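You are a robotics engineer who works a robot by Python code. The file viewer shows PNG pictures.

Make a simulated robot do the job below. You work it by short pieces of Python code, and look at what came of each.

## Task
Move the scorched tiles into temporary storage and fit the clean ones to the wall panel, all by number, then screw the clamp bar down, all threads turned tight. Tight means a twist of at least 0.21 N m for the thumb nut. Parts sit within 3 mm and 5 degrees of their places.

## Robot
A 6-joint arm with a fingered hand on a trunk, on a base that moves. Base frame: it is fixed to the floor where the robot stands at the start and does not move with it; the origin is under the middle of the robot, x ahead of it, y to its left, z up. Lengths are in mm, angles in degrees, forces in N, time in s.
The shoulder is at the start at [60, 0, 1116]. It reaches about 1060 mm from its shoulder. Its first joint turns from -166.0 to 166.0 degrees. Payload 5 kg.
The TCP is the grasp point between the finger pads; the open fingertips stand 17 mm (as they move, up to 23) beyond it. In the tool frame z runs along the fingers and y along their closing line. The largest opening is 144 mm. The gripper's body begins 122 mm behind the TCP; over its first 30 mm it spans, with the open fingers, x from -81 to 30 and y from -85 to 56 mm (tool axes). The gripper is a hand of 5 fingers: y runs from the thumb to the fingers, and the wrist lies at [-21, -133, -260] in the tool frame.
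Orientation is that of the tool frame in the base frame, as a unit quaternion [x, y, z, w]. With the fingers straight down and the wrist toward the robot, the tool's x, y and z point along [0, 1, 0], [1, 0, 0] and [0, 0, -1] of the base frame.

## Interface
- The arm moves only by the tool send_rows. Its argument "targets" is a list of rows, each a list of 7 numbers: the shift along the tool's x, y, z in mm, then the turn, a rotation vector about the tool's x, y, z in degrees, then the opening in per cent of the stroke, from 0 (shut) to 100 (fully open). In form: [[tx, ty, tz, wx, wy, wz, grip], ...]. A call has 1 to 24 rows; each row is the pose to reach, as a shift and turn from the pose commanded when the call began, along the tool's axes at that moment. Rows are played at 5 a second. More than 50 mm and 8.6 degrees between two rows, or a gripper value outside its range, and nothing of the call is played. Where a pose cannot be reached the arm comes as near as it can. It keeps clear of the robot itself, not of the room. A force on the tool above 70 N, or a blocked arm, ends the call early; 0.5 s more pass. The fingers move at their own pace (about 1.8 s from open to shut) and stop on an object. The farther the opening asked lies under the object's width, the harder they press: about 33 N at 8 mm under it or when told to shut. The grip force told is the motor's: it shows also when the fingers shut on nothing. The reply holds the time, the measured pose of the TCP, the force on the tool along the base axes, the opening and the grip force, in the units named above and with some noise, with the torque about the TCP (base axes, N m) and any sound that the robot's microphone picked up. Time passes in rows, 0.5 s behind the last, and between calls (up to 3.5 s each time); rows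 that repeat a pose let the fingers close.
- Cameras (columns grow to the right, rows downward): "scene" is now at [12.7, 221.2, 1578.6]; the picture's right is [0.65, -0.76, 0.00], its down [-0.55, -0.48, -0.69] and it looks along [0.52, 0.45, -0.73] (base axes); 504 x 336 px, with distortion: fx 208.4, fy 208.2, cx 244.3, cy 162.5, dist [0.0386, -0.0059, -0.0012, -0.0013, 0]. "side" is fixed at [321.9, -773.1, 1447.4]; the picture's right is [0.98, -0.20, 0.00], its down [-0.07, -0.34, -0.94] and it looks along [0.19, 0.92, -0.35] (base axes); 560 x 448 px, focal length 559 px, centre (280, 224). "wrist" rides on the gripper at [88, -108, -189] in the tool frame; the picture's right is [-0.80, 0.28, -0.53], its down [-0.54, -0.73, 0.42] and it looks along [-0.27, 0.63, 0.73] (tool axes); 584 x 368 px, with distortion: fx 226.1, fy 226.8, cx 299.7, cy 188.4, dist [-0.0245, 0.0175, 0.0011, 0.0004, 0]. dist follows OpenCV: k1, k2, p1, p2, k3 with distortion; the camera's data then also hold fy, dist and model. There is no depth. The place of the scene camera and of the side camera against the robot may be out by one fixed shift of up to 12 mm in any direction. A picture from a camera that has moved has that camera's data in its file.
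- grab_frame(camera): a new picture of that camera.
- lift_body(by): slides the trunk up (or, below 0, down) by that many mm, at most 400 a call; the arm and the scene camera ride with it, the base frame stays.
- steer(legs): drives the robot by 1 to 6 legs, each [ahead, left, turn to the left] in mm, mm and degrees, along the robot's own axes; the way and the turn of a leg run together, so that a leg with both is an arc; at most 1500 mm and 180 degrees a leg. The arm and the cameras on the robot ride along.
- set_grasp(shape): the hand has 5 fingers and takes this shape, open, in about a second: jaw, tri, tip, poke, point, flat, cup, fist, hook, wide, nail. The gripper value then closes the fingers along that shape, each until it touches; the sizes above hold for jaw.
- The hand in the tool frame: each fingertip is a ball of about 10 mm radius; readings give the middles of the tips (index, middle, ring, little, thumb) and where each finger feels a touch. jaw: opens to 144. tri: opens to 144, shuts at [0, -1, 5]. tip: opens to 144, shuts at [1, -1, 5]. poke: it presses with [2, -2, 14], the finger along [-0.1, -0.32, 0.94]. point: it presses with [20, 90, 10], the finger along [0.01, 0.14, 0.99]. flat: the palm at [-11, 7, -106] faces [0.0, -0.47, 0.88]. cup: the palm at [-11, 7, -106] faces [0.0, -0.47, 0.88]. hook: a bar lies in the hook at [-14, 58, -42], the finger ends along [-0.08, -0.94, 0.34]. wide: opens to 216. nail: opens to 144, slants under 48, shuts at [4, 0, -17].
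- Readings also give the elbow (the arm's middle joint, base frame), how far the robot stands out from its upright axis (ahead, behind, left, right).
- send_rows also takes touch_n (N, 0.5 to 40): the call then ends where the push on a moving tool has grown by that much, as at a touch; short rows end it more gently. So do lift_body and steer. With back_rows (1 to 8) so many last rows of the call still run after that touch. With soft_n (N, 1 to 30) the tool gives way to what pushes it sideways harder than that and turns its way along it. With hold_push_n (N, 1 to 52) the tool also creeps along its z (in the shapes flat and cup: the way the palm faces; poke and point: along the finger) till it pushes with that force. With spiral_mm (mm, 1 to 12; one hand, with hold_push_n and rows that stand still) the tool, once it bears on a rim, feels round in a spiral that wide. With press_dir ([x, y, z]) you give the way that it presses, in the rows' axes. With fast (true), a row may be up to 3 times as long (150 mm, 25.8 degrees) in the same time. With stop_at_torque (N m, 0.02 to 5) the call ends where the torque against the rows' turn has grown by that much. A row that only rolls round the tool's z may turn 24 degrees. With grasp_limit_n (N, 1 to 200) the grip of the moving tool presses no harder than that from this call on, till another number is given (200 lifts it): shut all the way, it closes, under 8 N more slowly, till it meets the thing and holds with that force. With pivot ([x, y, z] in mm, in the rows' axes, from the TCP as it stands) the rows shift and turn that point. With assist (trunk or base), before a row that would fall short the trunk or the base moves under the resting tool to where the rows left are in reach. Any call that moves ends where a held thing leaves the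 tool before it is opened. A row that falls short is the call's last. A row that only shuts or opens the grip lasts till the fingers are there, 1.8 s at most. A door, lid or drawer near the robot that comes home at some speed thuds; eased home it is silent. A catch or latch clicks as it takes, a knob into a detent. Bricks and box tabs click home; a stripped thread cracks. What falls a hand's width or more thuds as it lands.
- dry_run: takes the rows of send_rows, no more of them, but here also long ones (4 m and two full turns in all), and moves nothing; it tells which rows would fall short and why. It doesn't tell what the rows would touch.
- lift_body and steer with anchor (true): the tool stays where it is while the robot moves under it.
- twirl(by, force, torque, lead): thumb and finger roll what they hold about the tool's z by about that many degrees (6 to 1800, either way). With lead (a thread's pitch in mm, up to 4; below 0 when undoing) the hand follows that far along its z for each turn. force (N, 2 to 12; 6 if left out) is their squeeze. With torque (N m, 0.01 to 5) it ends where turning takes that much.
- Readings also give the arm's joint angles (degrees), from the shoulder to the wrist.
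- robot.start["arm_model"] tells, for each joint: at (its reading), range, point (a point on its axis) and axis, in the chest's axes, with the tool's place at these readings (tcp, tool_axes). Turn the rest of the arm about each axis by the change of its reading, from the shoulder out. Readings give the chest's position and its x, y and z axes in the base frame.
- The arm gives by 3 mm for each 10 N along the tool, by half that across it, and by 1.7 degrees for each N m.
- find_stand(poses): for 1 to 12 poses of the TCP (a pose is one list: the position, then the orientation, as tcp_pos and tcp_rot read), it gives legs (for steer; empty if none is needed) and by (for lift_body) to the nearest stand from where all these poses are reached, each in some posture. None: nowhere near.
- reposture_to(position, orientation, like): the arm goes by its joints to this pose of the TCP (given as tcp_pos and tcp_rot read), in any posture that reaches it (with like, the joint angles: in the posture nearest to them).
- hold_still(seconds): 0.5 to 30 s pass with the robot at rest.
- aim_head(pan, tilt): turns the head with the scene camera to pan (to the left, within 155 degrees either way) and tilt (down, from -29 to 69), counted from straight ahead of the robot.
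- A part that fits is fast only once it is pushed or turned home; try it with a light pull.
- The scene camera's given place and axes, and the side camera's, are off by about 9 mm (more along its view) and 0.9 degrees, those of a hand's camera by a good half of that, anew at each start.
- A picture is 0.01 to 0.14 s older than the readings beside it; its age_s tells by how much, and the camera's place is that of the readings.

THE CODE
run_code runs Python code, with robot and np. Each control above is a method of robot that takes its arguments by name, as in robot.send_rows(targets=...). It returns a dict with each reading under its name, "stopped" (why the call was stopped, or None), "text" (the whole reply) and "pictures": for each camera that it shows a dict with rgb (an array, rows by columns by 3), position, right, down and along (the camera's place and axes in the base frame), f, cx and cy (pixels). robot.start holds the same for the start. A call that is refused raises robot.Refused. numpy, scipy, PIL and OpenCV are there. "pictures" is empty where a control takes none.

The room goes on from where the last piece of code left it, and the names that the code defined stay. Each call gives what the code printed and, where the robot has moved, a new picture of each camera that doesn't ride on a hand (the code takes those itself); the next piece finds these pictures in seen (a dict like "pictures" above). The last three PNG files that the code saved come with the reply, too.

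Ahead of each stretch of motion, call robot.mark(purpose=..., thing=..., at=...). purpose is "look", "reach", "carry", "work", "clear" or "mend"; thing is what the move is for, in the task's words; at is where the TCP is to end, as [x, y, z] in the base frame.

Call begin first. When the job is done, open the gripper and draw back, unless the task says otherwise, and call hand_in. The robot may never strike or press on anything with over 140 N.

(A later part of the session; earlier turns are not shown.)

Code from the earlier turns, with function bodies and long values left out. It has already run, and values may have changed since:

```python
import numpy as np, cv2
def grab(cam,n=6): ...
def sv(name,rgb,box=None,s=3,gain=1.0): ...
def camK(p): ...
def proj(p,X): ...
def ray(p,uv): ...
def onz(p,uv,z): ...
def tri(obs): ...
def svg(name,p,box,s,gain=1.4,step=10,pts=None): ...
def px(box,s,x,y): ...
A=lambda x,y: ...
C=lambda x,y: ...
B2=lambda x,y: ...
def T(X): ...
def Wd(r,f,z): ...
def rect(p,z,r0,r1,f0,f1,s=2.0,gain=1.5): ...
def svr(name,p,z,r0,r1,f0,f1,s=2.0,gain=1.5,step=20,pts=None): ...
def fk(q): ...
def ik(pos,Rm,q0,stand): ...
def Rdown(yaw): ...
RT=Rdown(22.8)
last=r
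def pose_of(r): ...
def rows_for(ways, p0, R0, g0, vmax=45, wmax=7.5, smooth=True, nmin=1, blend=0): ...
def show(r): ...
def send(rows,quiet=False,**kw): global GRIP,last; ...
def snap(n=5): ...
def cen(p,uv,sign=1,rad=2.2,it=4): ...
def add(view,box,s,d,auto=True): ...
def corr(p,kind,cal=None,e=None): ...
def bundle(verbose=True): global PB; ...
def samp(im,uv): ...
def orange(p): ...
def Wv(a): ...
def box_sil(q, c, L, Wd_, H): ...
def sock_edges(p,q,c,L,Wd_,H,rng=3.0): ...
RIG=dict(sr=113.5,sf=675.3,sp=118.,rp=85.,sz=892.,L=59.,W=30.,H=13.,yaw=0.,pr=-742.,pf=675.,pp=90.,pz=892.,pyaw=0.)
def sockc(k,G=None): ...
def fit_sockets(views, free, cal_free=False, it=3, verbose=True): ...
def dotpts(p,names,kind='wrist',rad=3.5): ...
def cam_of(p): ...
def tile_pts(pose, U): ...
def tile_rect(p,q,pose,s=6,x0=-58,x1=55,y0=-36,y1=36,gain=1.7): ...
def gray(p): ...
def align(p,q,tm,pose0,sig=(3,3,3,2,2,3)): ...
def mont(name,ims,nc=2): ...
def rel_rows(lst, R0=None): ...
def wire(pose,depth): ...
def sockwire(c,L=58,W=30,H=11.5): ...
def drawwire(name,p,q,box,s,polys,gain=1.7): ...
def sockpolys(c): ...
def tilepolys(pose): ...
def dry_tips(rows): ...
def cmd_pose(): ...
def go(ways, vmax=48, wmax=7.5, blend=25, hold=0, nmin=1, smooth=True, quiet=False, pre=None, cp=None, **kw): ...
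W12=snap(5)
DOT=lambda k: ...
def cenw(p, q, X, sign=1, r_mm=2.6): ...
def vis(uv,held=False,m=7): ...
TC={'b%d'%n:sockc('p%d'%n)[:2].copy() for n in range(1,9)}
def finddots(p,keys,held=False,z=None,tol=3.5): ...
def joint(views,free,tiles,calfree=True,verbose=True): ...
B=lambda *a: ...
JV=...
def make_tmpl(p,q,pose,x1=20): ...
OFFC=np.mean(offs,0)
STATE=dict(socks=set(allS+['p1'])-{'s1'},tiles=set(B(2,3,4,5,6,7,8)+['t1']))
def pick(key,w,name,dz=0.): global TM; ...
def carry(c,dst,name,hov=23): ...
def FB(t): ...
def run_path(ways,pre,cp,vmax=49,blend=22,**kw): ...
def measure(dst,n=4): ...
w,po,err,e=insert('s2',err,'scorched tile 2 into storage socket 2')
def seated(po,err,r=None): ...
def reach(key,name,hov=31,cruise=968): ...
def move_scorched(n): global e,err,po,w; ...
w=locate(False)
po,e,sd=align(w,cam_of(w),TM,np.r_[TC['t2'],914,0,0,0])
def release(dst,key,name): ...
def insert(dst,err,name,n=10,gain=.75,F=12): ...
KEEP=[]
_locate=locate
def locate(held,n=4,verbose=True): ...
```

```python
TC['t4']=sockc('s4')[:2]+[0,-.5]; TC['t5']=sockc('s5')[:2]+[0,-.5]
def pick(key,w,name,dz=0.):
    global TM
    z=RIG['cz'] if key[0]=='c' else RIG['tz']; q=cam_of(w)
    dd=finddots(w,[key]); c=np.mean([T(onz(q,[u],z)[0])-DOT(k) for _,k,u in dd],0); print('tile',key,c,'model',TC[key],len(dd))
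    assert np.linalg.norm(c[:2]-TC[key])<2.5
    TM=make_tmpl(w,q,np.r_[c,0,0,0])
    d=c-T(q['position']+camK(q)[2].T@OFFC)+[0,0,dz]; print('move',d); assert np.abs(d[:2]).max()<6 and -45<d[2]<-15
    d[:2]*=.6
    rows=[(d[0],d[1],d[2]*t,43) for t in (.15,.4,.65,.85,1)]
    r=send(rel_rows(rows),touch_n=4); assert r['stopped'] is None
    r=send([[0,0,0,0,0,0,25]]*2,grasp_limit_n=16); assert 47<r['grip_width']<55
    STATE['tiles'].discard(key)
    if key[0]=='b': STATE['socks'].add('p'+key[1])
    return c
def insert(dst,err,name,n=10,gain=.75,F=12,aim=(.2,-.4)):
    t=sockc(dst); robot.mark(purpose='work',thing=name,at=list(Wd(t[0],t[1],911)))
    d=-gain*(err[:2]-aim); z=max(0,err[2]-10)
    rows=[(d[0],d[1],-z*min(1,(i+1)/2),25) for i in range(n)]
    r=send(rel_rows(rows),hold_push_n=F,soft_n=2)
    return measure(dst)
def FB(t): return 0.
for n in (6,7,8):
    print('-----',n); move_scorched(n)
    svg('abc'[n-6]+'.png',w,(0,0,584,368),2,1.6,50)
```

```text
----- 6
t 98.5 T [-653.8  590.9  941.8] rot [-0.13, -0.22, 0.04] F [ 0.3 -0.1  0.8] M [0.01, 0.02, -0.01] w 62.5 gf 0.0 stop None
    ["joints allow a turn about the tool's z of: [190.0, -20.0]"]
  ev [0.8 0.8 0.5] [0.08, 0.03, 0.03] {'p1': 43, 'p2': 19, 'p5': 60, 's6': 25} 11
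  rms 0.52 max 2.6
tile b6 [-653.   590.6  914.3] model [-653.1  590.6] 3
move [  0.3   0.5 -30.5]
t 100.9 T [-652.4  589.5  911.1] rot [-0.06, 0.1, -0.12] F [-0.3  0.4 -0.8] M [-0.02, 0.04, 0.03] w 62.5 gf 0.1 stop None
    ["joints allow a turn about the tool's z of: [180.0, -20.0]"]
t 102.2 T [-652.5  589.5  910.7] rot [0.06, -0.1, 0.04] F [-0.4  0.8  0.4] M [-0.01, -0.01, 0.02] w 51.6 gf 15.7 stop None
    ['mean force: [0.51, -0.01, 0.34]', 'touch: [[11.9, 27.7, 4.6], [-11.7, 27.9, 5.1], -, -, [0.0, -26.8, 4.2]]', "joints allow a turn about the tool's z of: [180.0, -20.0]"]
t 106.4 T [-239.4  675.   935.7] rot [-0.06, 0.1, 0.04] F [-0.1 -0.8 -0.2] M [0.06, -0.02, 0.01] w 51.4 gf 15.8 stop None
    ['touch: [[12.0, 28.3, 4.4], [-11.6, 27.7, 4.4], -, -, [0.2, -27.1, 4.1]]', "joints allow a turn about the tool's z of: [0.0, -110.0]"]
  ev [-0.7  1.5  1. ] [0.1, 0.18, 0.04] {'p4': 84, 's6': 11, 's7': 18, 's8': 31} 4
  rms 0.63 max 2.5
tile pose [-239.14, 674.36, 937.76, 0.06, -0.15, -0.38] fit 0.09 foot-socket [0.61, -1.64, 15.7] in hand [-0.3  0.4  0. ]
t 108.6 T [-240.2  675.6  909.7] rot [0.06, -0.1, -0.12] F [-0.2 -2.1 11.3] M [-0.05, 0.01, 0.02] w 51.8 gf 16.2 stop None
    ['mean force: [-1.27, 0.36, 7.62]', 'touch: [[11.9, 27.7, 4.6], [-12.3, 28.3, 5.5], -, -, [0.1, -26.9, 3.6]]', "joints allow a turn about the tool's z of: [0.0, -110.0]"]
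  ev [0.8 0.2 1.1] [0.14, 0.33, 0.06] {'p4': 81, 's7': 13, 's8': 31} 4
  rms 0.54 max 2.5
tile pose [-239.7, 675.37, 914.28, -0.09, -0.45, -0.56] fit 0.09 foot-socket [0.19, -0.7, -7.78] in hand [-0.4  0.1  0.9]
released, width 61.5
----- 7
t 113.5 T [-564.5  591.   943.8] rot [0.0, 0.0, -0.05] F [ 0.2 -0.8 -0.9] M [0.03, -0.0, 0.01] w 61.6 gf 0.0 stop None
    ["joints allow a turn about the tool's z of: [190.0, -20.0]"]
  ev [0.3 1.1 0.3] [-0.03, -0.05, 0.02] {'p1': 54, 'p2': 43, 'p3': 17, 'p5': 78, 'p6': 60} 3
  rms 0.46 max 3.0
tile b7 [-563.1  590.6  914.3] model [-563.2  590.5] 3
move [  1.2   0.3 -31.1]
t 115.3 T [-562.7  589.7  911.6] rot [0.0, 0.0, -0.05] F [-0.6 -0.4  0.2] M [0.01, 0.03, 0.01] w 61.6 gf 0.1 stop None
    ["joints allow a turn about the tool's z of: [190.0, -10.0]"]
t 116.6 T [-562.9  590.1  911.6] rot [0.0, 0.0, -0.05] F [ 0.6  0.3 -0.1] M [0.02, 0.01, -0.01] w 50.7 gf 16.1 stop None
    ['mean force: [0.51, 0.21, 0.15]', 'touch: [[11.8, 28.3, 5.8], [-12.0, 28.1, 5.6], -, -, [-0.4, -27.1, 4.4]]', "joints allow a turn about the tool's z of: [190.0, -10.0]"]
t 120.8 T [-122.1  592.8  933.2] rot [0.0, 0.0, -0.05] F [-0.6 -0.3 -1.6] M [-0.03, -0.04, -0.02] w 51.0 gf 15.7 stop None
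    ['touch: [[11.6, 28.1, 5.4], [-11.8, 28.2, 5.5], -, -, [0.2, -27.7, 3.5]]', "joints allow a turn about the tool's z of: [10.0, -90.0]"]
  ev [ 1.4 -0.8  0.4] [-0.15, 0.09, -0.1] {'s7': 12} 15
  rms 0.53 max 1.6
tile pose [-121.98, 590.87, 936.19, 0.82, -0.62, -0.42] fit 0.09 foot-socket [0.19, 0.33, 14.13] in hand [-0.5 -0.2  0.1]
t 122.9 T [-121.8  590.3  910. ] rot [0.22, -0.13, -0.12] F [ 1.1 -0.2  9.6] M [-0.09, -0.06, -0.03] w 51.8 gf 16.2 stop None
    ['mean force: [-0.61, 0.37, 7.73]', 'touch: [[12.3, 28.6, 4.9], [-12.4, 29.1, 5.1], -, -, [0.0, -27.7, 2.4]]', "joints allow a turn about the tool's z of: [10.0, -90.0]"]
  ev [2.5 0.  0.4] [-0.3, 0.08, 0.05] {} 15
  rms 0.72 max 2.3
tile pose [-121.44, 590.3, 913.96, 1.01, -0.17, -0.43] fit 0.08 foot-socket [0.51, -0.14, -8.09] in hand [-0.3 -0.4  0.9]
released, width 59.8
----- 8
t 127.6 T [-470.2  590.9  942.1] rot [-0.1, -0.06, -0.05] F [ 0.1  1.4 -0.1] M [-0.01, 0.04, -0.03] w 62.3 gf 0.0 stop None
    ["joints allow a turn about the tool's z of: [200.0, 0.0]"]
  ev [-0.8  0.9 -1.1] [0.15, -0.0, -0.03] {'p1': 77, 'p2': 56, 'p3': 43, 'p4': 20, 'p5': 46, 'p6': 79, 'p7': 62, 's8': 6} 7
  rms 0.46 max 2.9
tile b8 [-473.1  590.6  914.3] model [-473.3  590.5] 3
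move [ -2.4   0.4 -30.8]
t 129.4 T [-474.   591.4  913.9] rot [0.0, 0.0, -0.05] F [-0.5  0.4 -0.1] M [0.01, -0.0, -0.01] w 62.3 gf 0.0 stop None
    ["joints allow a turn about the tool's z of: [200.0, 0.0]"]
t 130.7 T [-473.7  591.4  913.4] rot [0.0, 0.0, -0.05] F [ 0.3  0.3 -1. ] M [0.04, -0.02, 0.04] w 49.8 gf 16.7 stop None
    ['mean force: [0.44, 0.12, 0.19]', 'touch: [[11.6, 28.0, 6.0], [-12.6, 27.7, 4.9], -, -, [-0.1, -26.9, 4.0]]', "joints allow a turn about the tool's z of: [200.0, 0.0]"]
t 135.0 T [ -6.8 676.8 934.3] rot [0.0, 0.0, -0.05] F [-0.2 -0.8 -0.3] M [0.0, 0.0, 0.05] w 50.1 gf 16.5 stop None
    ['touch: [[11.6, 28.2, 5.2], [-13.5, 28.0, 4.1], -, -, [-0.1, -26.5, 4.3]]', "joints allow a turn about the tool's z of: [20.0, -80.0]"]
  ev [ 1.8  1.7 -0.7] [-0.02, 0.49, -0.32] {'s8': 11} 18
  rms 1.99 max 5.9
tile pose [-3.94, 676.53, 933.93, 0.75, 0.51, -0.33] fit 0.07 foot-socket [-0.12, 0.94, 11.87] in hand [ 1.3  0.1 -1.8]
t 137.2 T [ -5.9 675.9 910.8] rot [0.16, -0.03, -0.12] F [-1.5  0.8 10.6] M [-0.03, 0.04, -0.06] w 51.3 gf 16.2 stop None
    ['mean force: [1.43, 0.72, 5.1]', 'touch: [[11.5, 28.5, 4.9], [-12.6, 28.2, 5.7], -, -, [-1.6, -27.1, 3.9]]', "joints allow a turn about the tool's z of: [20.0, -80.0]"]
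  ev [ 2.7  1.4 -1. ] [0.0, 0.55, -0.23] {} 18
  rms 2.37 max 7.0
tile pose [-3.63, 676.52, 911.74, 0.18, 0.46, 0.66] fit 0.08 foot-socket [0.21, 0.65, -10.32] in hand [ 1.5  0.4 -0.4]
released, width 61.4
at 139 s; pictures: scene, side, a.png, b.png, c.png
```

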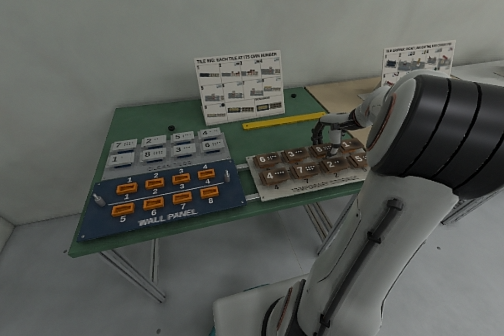

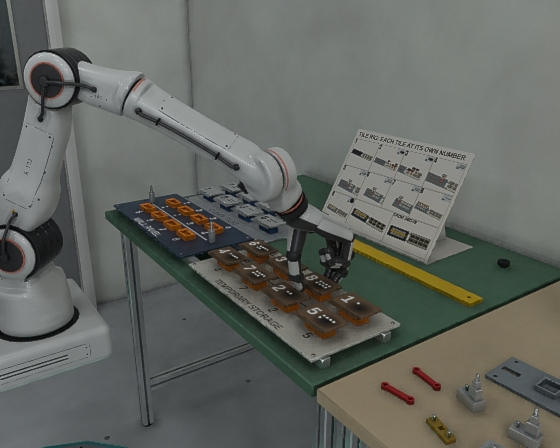

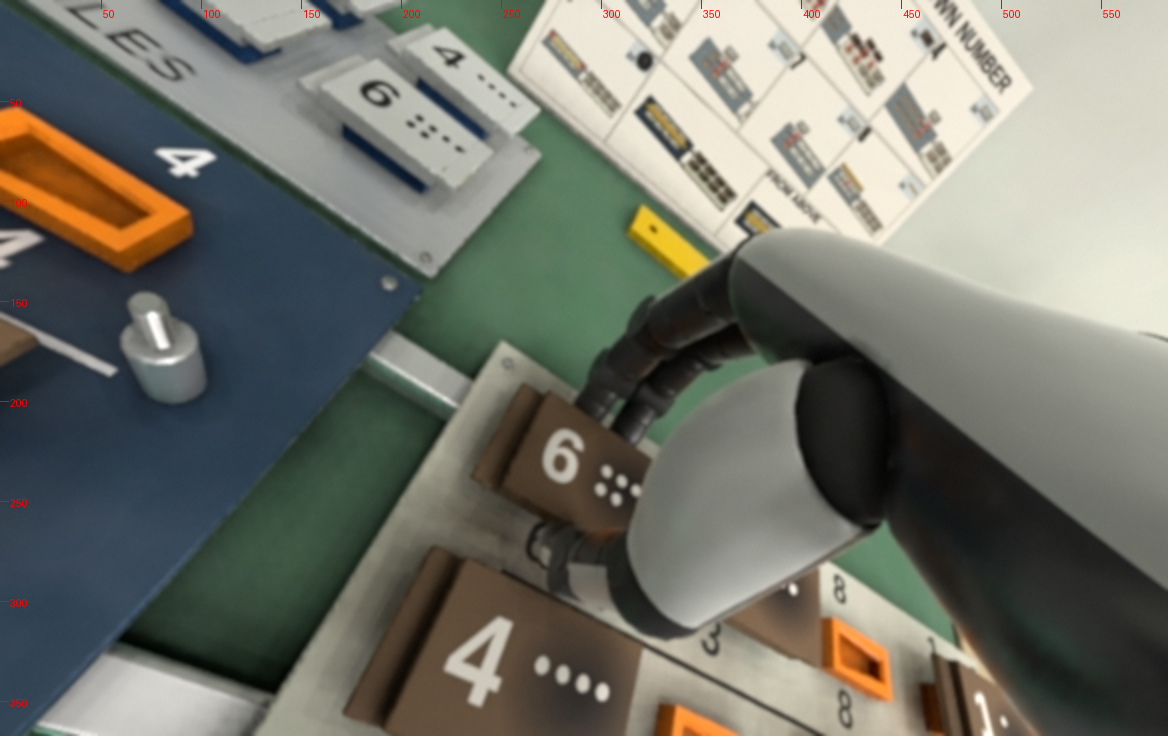

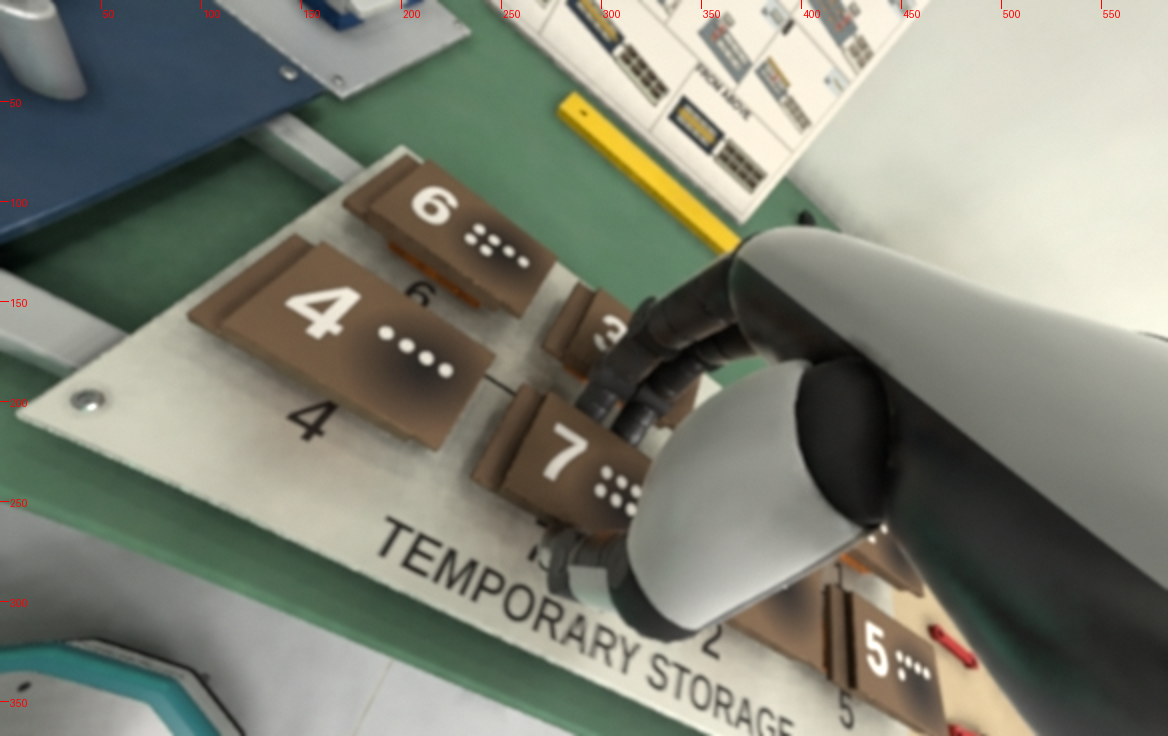

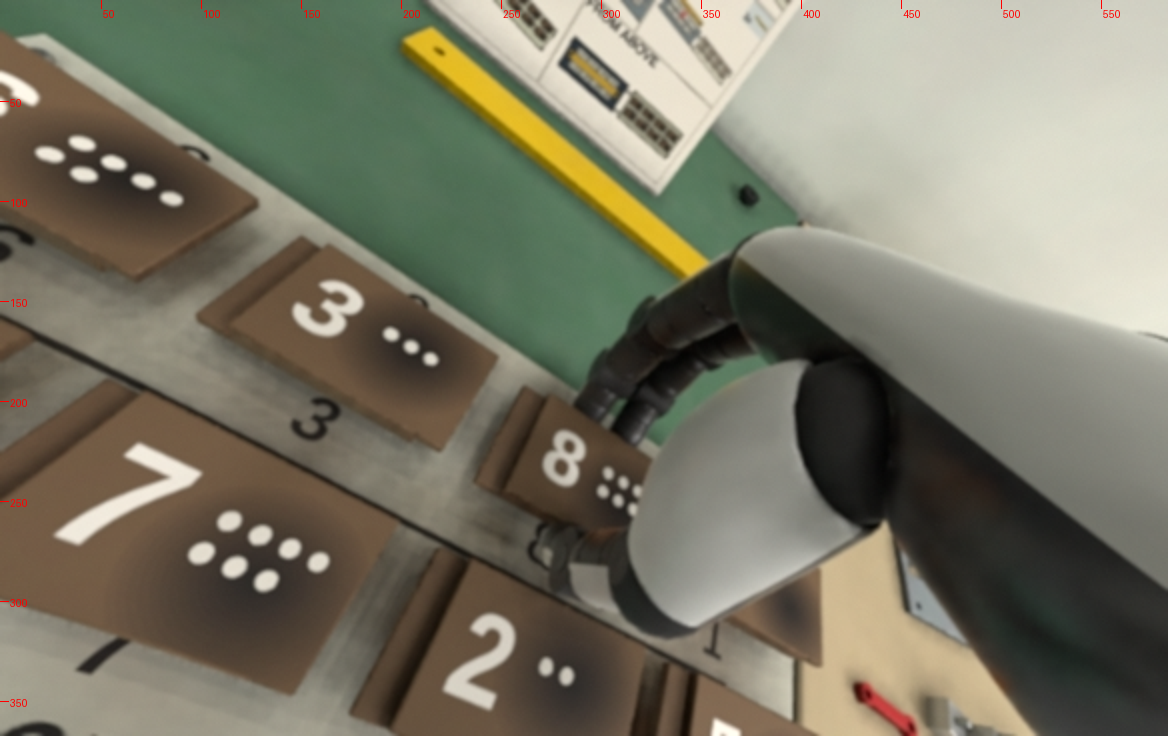

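```python
CPOS={1:(0,0),8:(1,0),3:(2,0),6:(3,0),7:(0,1),2:(1,1),5:(2,1),4:(3,1)}
for n,(i,j) in CPOS.items(): TC['c%d'%n]=np.array([-783.5+118*i,834.+85*j])
RIG['cz']=893.5
tt=['t%d'%i for i in range(1,9)]; cc=['c%d'%i for i in range(1,9)]
joint(KEEP[6:],['tz'],tt,False)
ims=[]
for w_ in (W12,KEEP[0]['p'],KEEP[1]['p']):
    pts=[(np.r_[TC[k],0]+DOT(i))[:2] for k in cc for i in range(1,int(k[1])+1)]
    ims.append(svr(None,cam_of(w_),893.5,-860,-360,780,970,2.5,1.5,20,pts))
mont('a.png',ims,1)
```

```text
ev [0.8 0.7 0.4] [0.06, 0.01, 0.02] {'p1': 43, 'p2': 19, 'p5': 61, 's6': 25} 11
  ev [-1.6  0.9  0.5] [0.02, -0.0, 0.02] {'p4': 84, 's6': 11, 's7': 18, 's8': 31} 4
  ev [-0.1 -0.6  0.3] [-0.0, 0.08, 0.01] {'p4': 81, 's7': 13, 's8': 31} 4
  ev [0.4 1.1 0.2] [-0.04, -0.04, 0.02] {'p1': 54, 'p2': 43, 'p3': 18, 'p5': 78, 'p6': 60} 3
  ev [-0.3 -0.4 -0.4] [0.02, -0.05, -0.02] {'s7': 11} 15
  ev [ 1.   0.6 -0.1] [-0.09, 0.01, 0.13] {} 15
  ev [-0.6  0.8 -1.4] [0.11, 0.02, -0.07] {'p1': 76, 'p2': 56, 'p3': 43, 'p4': 21, 'p5': 46, 'p6': 79, 'p7': 61, 's8': 6} 7
  ev [-0.7  0.2  0.2] [-0.0, -0.01, -0.01] {'s8': 11} 18
  ev [ 0.5 -0.3 -0.3] [-0.02, 0.02, 0.03] {} 18
  rms 0.45 max 2.9
{'tz': (914.18, 0.19)}
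{'t2': [-4.4, 590.2], 't3': [-122.7, 676.3], 't4': [-240.6, 590.1], 't5': [113.5, 590.2], 't6': [-240.1, 675.1], 't7': [-122.5, 590.1]}
at 139 s; pictures: a.png
```

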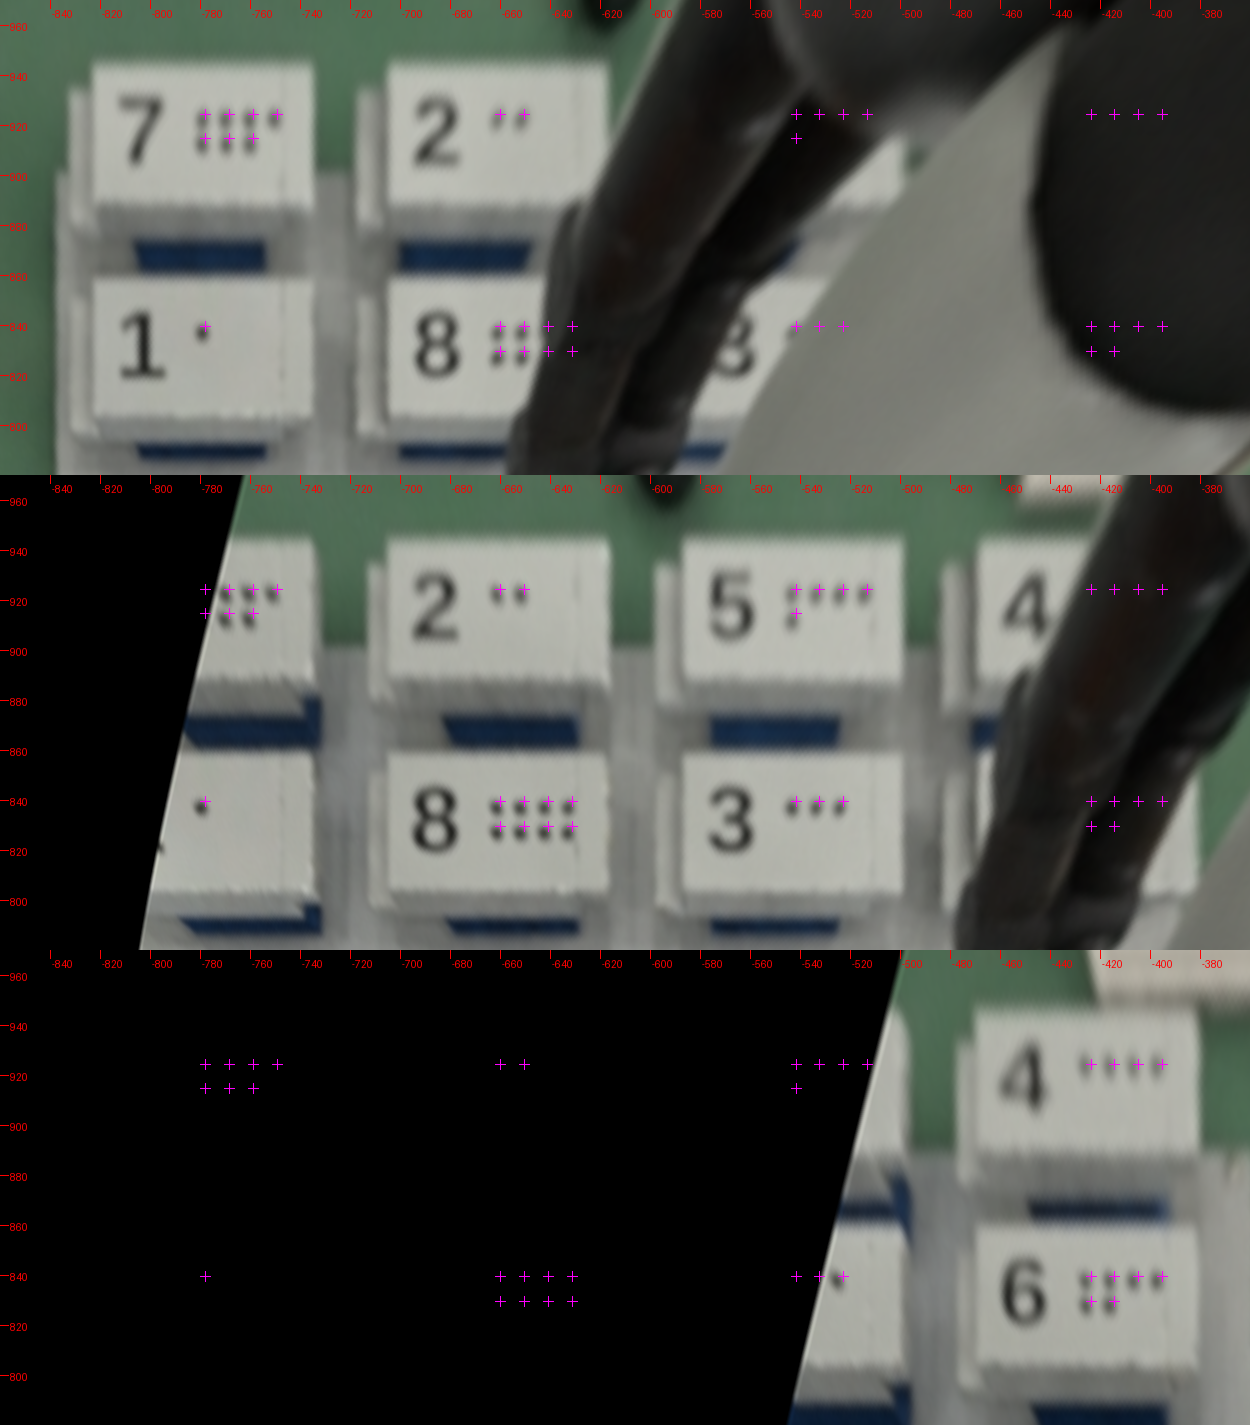

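```python
for k in cc: TC[k]=TC[k]+[-1,-2.5]
ex=[dict(v,tiles=v['tiles']+cc) for v in [JV[1],JV[2],JV[8],KEEP[0],KEEP[1],KEEP[2],KEEP[3],KEEP[6],KEEP[7],KEEP[8],KEEP[9],KEEP[12]]]
TC['b1']=np.array([-743.,675.6]); TC['b3']=np.array([-563.2,675.5])
joint(ex,['cz'],cc+B(1,3),False)
stand=(-24.1,342.7,22.8,1003)
for zc in (1003,1060,1100):
    q=np.array(last['joint angles']); print(zc)
    for v in [(-300,750,970),(-430,917,970),(-430,917,890),(-473,590,976),(-473,590,910),(-600,800,976),(-784,917,960),(-784,917,890),(-784,832,960),(-598,1027,930),(-598,1027,860),(-812,633,980),(-743,590,976)]:
        q,e,pts=ik(Wd(*v),RT,q,stand[:3]+(zc,)); print('  ',v,q,round(e,1))
```

```text
ev [ 0.5 -0.   0.3] [-0.1, 0.02, -0.01] {} 10
  ev [-1.4  1.9  0.5] [-0.06, 0.02, 0.09] {} 17
  ev [0.5 0.1 1. ] [-0.06, -0.03, -0.02] {'p1': 60, 's6': 10} 29
  ev [-1.5  0.3 -0.4] [0.03, -0.09, -0.09] {'p1': 50, 'p2': 79, 'p3': 60, 's6': 38} 40
  ev [-0.4 -0.5  0.9] [-0.13, 0.06, 0.09] {'p3': 48, 'p4': 67, 's4': 10, 's5': 11, 's6': 9, 's8': 6} 16
  ev [-0.2  0.2 -0.2] [-0.01, 0.06, -0.04] {'p4': 75, 's5': 9, 's6': 14, 's7': 10, 's8': 11} 16
  ev [-0.1  0.9 -0. ] [0.07, 0.06, 0.1] {'p1': 18, 'p2': 6, 'p4': 13, 's6': 6} 14
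  ev [0.8 0.7 0.4] [0.06, 0.01, 0.02] {'p1': 43, 'p2': 19, 'p5': 61, 's6': 25} 12
  ev [-1.7  1.1  0.6] [0.08, 0.01, 0.04] {'p4': 84, 's6': 11, 's7': 18, 's8': 31} 16
  ev [-0.1 -0.7  0.3] [-0.03, 0.07, 0.0] {'p4': 81, 's7': 13, 's8': 31} 14
  ev [0.3 1.  0.3] [-0.03, -0.06, 0.01] {'p1': 54, 'p2': 43, 'p3': 18, 'p5': 78, 'p6': 60} 11
  ev [-0.6  0.8 -1.4] [0.1, 0.01, -0.07] {'p1': 76, 'p2': 56, 'p3': 43, 'p4': 21, 'p5': 46, 'p6': 79, 'p7': 60, 's8': 6} 17
  rms 0.44 max 3.0
{'cz': (894.34, 0.19)}
{'c1': [-785.1, 830.7], 'c2': [-667.3, 915.8], 'c3': [-549.4, 830.8], 'c4': [-431.6, 915.9], 'c5': [-549.4, 915.8], 'c6': [-431.5, 830.9], 'c7': [-785.2, 915.9], 'c8': [-667.3, 830.7], 'b1': [-742.9, 675.6], 'b3': [-563.1, 675.4]}
1003
   (-300, 750, 970) [  5.7   2.5   0.  110.5  -2.2  35.1 -19.5] 0.0
   (-430, 917, 970) [ -7.9  30.    0.   73.8 -19.6  46.2   0.1] 0.0
   (-430, 917, 890) [ -7.9  33.2   0.   80.3 -18.6  34.9   5.7] 0.0
   (-473, 590, 976) [-24.2 -19.9   0.  131.2 -35.5  42.6  28.7] 0.0
   (-473, 590, 910) [-24.2 -15.3   0.  137.4 -40.8  31.6  41.4] 0.0
   (-600, 800, 976) [-27.3  19.4   0.   88.3 -37.4  47.9  29. ] 0.0
   (-784, 917, 960) [-35.6  67.7   0.   11.8 -45.4  81.6  14.4] 11.7
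   (-784, 917, 890) [-35.6  71.2   0.   14.5 -44.3  76.3  18.5] 0.0
   (-784, 832, 960) [-39.8  44.1   0.   52.7 -45.7  66.1  31.7] 0.0
   (-598, 1027, 930) [-19.3  70.1   0.   11.8 -33.1  72.2   1.7] 14.6
   (-598, 1027, 860) [-19.3  75.1   0.   11.8 -32.2  67.9   4.3] 4.7
   (-812, 633, 980) [-54.9  21.6   0.   84.8 -54.4  65.9  53. ] 0.0
   (-743, 590, 976) [-54.4   8.8   0.  102.2 -54.8  61.   57.5] 0.0
1060
   (-300, 750, 970) [  5.8   6.    0.  115.    2.4  25.9 -19.5] 0.0
   (-430, 917, 970) [ -7.9  32.    0.   78.7 -18.7  38.    4. ] 0.0
   (-430, 917, 890) [ -7.9  36.7   0.   83.1 -19.   27.7  10.2] 0.0
   (-473, 590, 976) [-24.2 -16.1   0.  136.6 -39.7  33.1  39.3] 0.0
   (-473, 590, 910) [-24.2  -9.2   0.  141.3 -53.3  22.6  59.9] 0.0
   (-600, 800, 976) [-27.2  22.    0.   92.9 -39.4  40.4  36.4] 0.0
   (-784, 917, 960) [-35.6  71.7   0.   11.8 -44.8  78.6  16.8] 1.7
   (-784, 917, 890) [-35.6  67.4   0.   29.5 -42.9  63.9  28. ] 0.0
   (-784, 832, 960) [-39.8  45.3   0.   58.8 -45.9  58.5  38.4] 0.0
   (-598, 1027, 930) [-19.3  74.1   0.   11.8 -32.4  68.8   3.8] 6.2
   (-598, 1027, 860) [-19.3  78.1   0.   13.9 -31.3  62.7   7.3] 0.0
   (-812, 633, 980) [-54.9  23.9   0.   89.6 -55.5  59.1  60.6] 0.0
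   (-743, 590, 976) [-54.4  11.9   0.  106.8 -56.9  54.1  66.1] 0.0
1100
   (-300, 750, 970) [  5.8   9.1   0.  117.4   6.9  19.5 -20.8] 0.0
   (-430, 917, 970) [ -7.9  34.1   0.   81.3 -18.6  32.7   7. ] 0.0
   (-430, 917, 890) [ -7.9  39.7   0.   84.2 -20.1  22.9  14. ] 0.0
   (-473, 590, 976) [-24.2 -12.3   0.  139.7 -46.2  26.5  50.1] 0.0
   (-473, 590, 910) [-24.1  -3.8   0.  143.1 -71.7  18.   81.5] 0.0
   (-600, 800, 976) [-27.2  24.4   0.   95.4 -42.   35.4  42.4] 0.0
   (-784, 917, 960) [-35.6  67.7   0.   24.8 -43.2  68.7  24.2] 0.0
   (-784, 917, 890) [-35.6  68.6   0.   32.8 -42.9  58.9  32. ] 0.0
   (-784, 832, 960) [-39.8  46.9   0.   61.7 -46.6  53.9  43. ] 0.0
   (-598, 1027, 930) [-19.3  77.    0.   11.8 -31.9  66.    5.4] 2.1
   (-598, 1027, 860) [-19.3  77.5   0.   20.5 -30.5  55.6  11.5] 0.0
   (-812, 633, 980) [-54.9  26.2   0.   92.1 -57.   54.7  66.1] 0.0
   (-743, 590, 976) [-54.4  14.7   0.  109.2 -59.4  49.6  72.7] 0.0
at 139 s; pictures: none, as the robot has not moved
```

```python
STATE['tiles']|=set(cc)
robot.mark(purpose='clear',thing='scorched tile 8',at=list(Wd(-5,676,965)))
r=send(rel_rows([(0,0,8,43),(0,0,26,43),(-4,2,46,43),(-12,5,56,43)]))
robot.mark(purpose='reach',thing='clean tile 4',at=list(Wd(*TC['c4'],891.5)))
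r=robot.steer(legs=[[0,85,0]]); last=r; show(r); print(r['robot x, y, heading'])
pc,Rc=cmd_pose(); b=np.r_[TC['c4'],891.5+31]
r=run_path([(Wd(b[0]+35,b[1]-25,962),RT,43),(Wd(*b),RT,43)],[],(pc,Rc))
w=locate(False)
svg('a.png',w,(0,0,584,368),2,1.4,50,pts=[o[2] for o in finddots(w,cc)])
```

```text
t 140.2 T [-18.7 680.5 966.1] rot [-0.1, -0.06, -0.05] F [-0.1  0.2 -0.1] M [0.01, -0.05, -0.04] w 61.2 gf 0.2 stop None
    ["joints allow a turn about the tool's z of: [30.0, -80.0]"]
t 141.6 T [-103.3  681.   966.2] rot [-0.1, -0.06, -0.05] F [ 0.4 -0.5 -0.8] M [-0.01, -0.03, -0.01] w 61.2 gf 0.1 stop None
[-55.8, 420.6, 22.9]
t 144.3 T [-434.1  915.3  923.4] rot [-0.1, -0.06, -0.05] F [-0.2  0.2  0.2] M [-0.02, 0.02, 0.0] w 61.2 gf 0.0 stop None
    ["joints allow a turn about the tool's z of: [90.0, -70.0]"]
  ev [-1.   1.6 -1.3] [0.04, -0.01, 0.04] {} 18
  rms 0.41 max 1.3
at 144 s; pictures: scene, side, a.png
```

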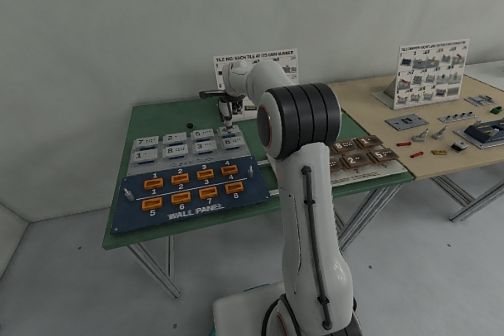

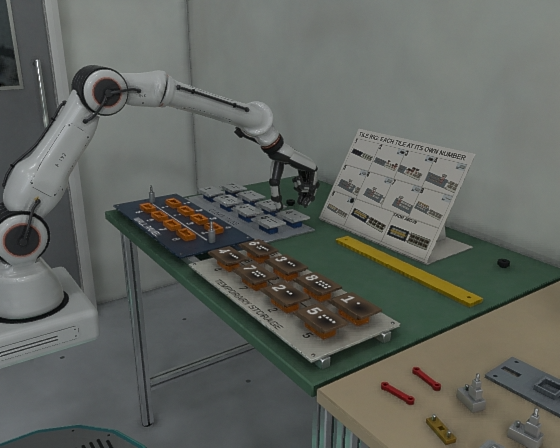

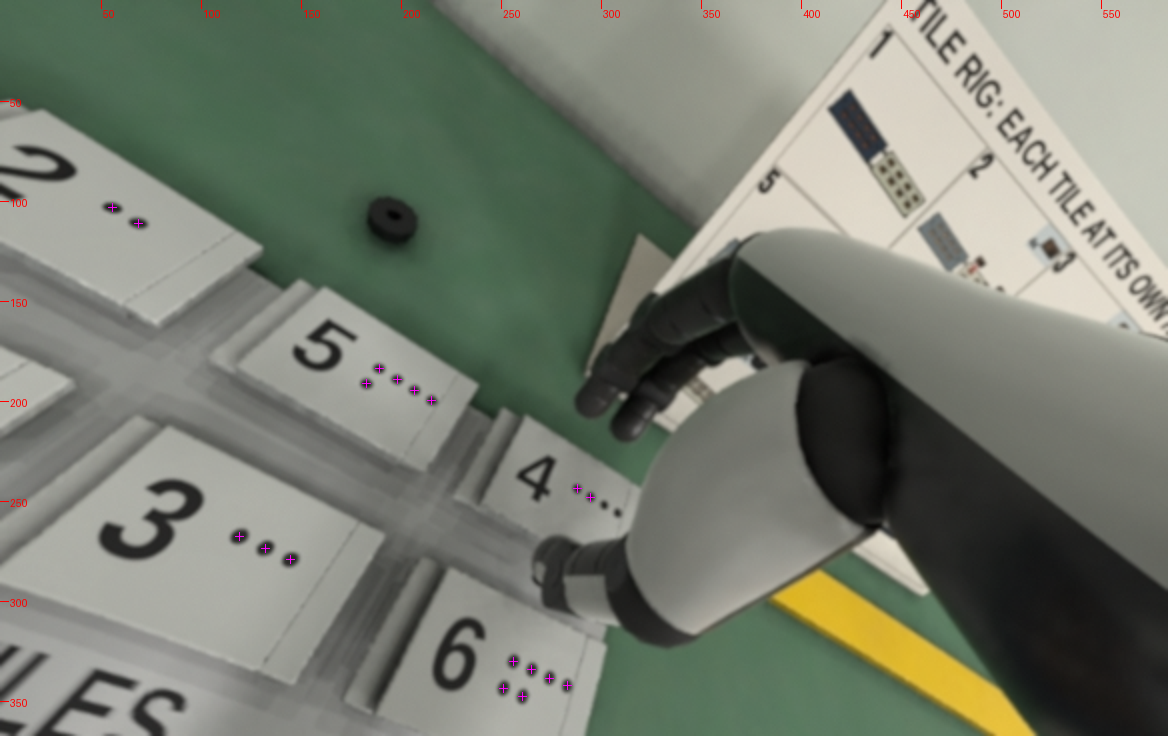

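```python
def do_clean(n,w0=None):
    global w,po,err,e
    name='clean tile %d'%n
    if w0 is None:
        reach('c%d'%n,name,cruise=958); w0=locate(False)
    c=pick('c%d'%n,w0,name)
    carry(c,'p%d'%n,name); w,po,err,e=measure('p%d'%n)
    assert e<.3 and np.abs(err[:2]).max()<5 and np.abs(po[3:]).max()<3.5
    w,po,err,e=insert('p%d'%n,err,name+' into wall panel socket %d'%n,aim=(0,-.5))
    assert seated(po,err),'not seated'
    release('p%d'%n,'w%d'%n,name); TC['w%d'%n]=TC['w%d'%n]+[0,-.5]
CRUISE=965
do_clean(4,w)
svg('a.png',w,(0,0,584,368),2,1.4,50)
```

```text
tile c4 [-431.5  915.9  894.3] model [-431.6  915.9] 2
move [  1.7   0.7 -32.1]
t 146.8 T [-429.4  915.   890.9] rot [-0.1, -0.06, -0.05] F [ 0.4 -0.4 -0.5] M [0.04, -0.01, -0.02] w 61.2 gf 0.1 stop None
    ["joints allow a turn about the tool's z of: [90.0, -70.0]"]
t 148.1 T [-429.6  915.3  890.9] rot [0.0, 0.0, -0.05] F [ 0.   0.9 -0.3] M [0.03, 0.01, -0.04] w 50.4 gf 16.1 stop None
    ['mean force: [0.72, -0.05, 0.22]', 'touch: [[12.1, 28.6, 5.5], [-12.1, 27.9, 5.2], -, -, [0.7, -27.0, 3.5]]', "joints allow a turn about the tool's z of: [90.0, -70.0]"]
t 150.7 T [-472.7  676.2  934.6] rot [0.06, -0.1, 0.04] F [ 0.2  0.2 -0.3] M [-0.01, -0.04, 0.0] w 50.0 gf 16.0 stop None
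    ['touch: [[12.1, 26.9, 5.6], [-13.0, 26.9, 6.1], -, -, [-0.7, -27.7, 4.3]]', "joints allow a turn about the tool's z of: [0.0, 0.0]"]
  ev [-0.4  1.1  0.5] [0.01, -0.03, 0.02] {'p1': 48, 'p2': 81, 'p3': 62, 'p4': 10, 'p6': 67, 'p7': 94, 'p8': 56} 24
  rms 0.41 max 2.4
tile pose [-474.95, 674.32, 938.56, 0.94, 0.35, 0.65] fit 0.09 foot-socket [-1.68, -1.31, 16.44] in hand [-1.7 -1.2  1.2]
t 152.9 T [-472.2  676.2  909.5] rot [0.1, 0.06, 0.04] F [-0.1 -0.6 11.2] M [-0.08, 0.03, 0.0] w 50.7 gf 16.4 stop None
    ['mean force: [-0.06, -0.29, 7.37]', 'touch: [[13.4, 27.6, 4.4], [-13.5, 27.1, 5.9], -, -, [0.4, -27.9, 3.5]]', "joints allow a turn about the tool's z of: [0.0, 0.0]"]
  ev [0.1 0.5 0.7] [0.01, 0.02, -0.05] {'p2': 92, 'p3': 64, 'p7': 107, 'p8': 55} 24
  rms 0.41 max 2.1
tile pose [-474.01, 674.69, 915.04, 0.36, 0.44, 0.25] fit 0.09 foot-socket [-0.77, -1.23, -7.08] in hand [-1.9 -1.2  2.3]
released, width 62.0
at 155 s; pictures: scene, side, a.png
```

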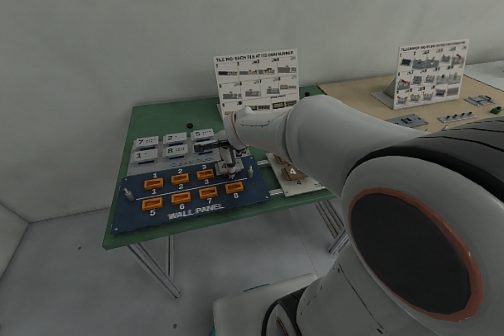

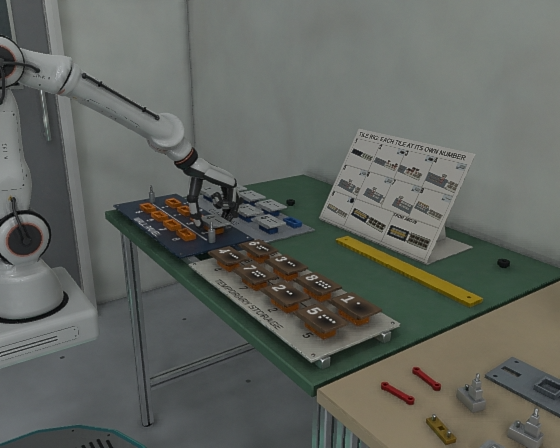

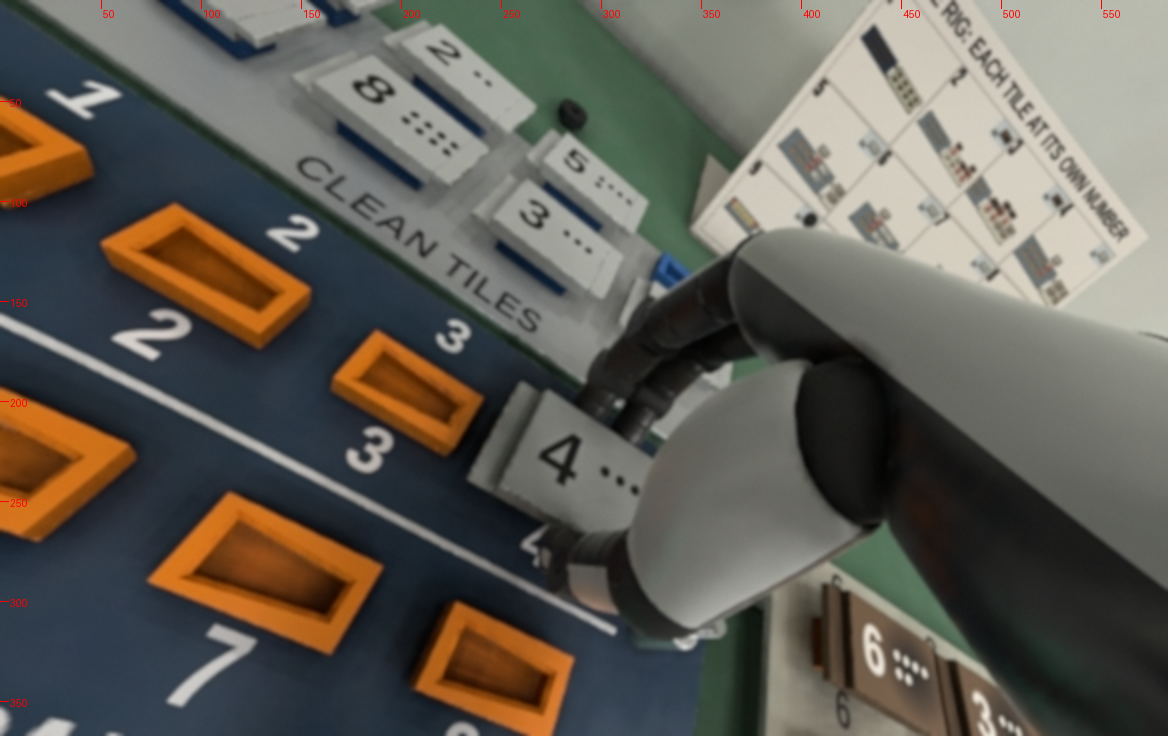

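```python
def seated(po,err,r=None):
    r=r or last
    return po[2]<916 and np.abs(err[:2]).max()<2.2 and T(r['contact_force'])[2]>6
do_clean(8)
svg('a.png',w,(0,0,584,368),2,1.4,50)
do_clean(3)
svg('b.png',w,(0,0,584,368),2,1.4,50)
```

```text
t 157.6 T [-667.9  830.4  922.6] rot [-0.13, -0.22, 0.04] F [-0.  -0.1  1.2] M [0.01, -0.02, -0.01] w 62.1 gf 0.1 stop None
    ["joints allow a turn about the tool's z of: [80.0, -110.0]"]
  ev [-0.9  0.8 -1.2] [-0.09, 0.08, -0.01] {} 17
  rms 0.34 max 0.9
tile c8 [-667.2  830.8  894.3] model [-667.3  830.7] 3
move [  0.3   0.5 -30.6]
t 159.3 T [-666.9  830.9  891.2] rot [-0.03, -0.16, -0.05] F [ 0.6 -1.1  2. ] M [0.11, -0.03, -0.06] w 61.8 gf 0.2 stop None
    ['touch: [-, [-12.1, 55.8, 3.7], -, -, -]', "joints allow a turn about the tool's z of: [90.0, -10.0]"]
t 161.2 T [-667.4  831.2  891.8] rot [0.03, 0.16, 0.04] F [0.5 1.3 0.2] M [0.02, 0.01, 0.02] w 50.3 gf 15.4 stop None
    ['mean force: [0.21, 0.23, 0.67]', 'touch: [[12.8, 26.9, 5.5], [-12.2, 28.1, 5.6], -, -, [-0.2, -26.9, 3.9]]', "joints allow a turn about the tool's z of: [90.0, -10.0]"]
t 164.9 T [-473.5  592.7  936.6] rot [-0.06, 0.1, 0.04] F [ 0.3 -0.1 -1.2] M [-0.03, 0.0, 0.0] w 50.4 gf 16.1 stop None
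    ['touch: [[12.3, 28.0, 5.5], [-11.8, 27.4, 4.9], -, -, [-0.8, -27.3, 3.3]]', "joints allow a turn about the tool's z of: [0.0, 0.0]"]
  ev [-0.6  0.9  1. ] [0.11, -0.03, -0.02] {'p1': 78, 'p2': 54, 'p3': 43, 'p5': 46, 'p6': 80, 'p7': 62, 'p8': 13} 7
  rms 0.38 max 2.1
tile pose [-472.52, 590.19, 940.33, -0.2, 0.16, 0.14] fit 0.09 foot-socket [0.85, -0.95, 18.21] in hand [-0.1 -0.5  1. ]
t 167.1 T [-472.1  591.9  909.6] rot [0.32, -0.06, 0.04] F [ 0.1 -0.9 11. ] M [-0.03, 0.02, -0.05] w 50.1 gf 16.2 stop None
    ['mean force: [-1.31, -0.37, 7.63]', 'touch: [[11.6, 26.8, 4.6], [-12.1, 31.3, 4.1], -, -, [0.1, -27.8, 4.3]]', "joints allow a turn about the tool's z of: [0.0, 0.0]"]
  ev [-0.4  0.8  0.4] [-0.02, -0.03, 0.03] {'p1': 70, 'p2': 62, 'p3': 52, 'p6': 92, 'p7': 62} 7
  rms 0.41 max 2.5
tile pose [-473.57, 590.48, 914.73, 0.02, 0.24, -0.21] fit 0.09 foot-socket [-0.24, -0.55, -7.4] in hand [-0.3 -0.9  1.8]
released, width 60.1
t 171.7 T [-548.8  829.9  923.9] rot [-0.1, -0.06, -0.05] F [-0.1  0.2 -0.2] M [0.01, -0.02, -0.02] w 62.1 gf 0.2 stop None
    ["joints allow a turn about the tool's z of: [110.0, 0.0]"]
  ev [0.4 0.9 0.8] [0.02, 0.03, -0.04] {} 12
  rms 0.45 max 1.3
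tile c3 [-549.4  830.6  894.3] model [-549.4  830.8] 2
move [ -0.9   1.2 -31.3]
t 173.5 T [-549.2  831.4  892.6] rot [-0.03, -0.16, -0.05] F [-0.4 -1.9  2.1] M [0.11, -0.03, 0.01] w 61.3 gf 0.2 stop None
    ['touch: [-, [-11.8, 56.1, 3.8], -, -, -]', "joints allow a turn about the tool's z of: [110.0, 0.0]"]
t 174.8 T [-549.3  831.3  892.2] rot [0.0, 0.0, -0.05] F [ 0.1  0.4 -0.7] M [0.03, -0.01, 0.03] w 50.4 gf 15.8 stop None
    ['mean force: [0.21, 0.34, 0.59]', 'touch: [[12.4, 29.0, 4.1], [-12.5, 27.9, 5.9], -, -, [-0.2, -27.1, 4.1]]', "joints allow a turn about the tool's z of: [110.0, 0.0]"]
t 177.3 T [-564.3  677.   936. ] rot [-0.06, 0.1, -0.05] F [ 0.2  1.2 -1.2] M [-0.02, -0.02, 0.03] w 50.1 gf 16.1 stop None
    ['touch: [[11.8, 27.6, 5.3], [-11.7, 27.3, 5.5], -, -, [0.3, -26.5, 3.8]]', "joints allow a turn about the tool's z of: [210.0, 0.0]"]
  ev [ 0.5  1.4 -0.1] [-0.01, 0.02, 0.07] {'p1': 81, 'p2': 62, 'p3': 12, 'p5': 68, 'p6': 92, 'p7': 46} 8
  rms 0.35 max 1.5
tile pose [-563.47, 675.89, 939.82, 0.05, 0.27, -0.85] fit 0.08 foot-socket [-0.3, -0.2, 17.69] in hand [-0.1 -0.5  0.7]
t 179.4 T [-563.6  678.   909.6] rot [0.29, 0.19, -0.05] F [ 1.3 -2.6 11.2] M [-0.07, 0.03, -0.02] w 50.4 gf 16.0 stop None
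    ['mean force: [-0.86, -1.06, 7.69]', 'touch: [[12.2, 27.3, 4.9], [-11.9, 26.7, 5.1], -, -, [0.0, -27.3, 4.4]]', "joints allow a turn about the tool's z of: [200.0, 0.0]"]
  ev [0.4 0.4 0.2] [0.1, -0.05, 0.02] {'p1': 92, 'p2': 66, 'p5': 62, 'p6': 102, 'p7': 40} 11
  rms 0.44 max 2.5
tile pose [-563.44, 675.44, 914.62, 0.11, 0.02, -0.58] fit 0.09 foot-socket [-0.15, -0.63, -7.51] in hand [ 0.1 -1.2  1.6]
released, width 62.2
at 181 s; pictures: scene, side, a.png, b.png
```

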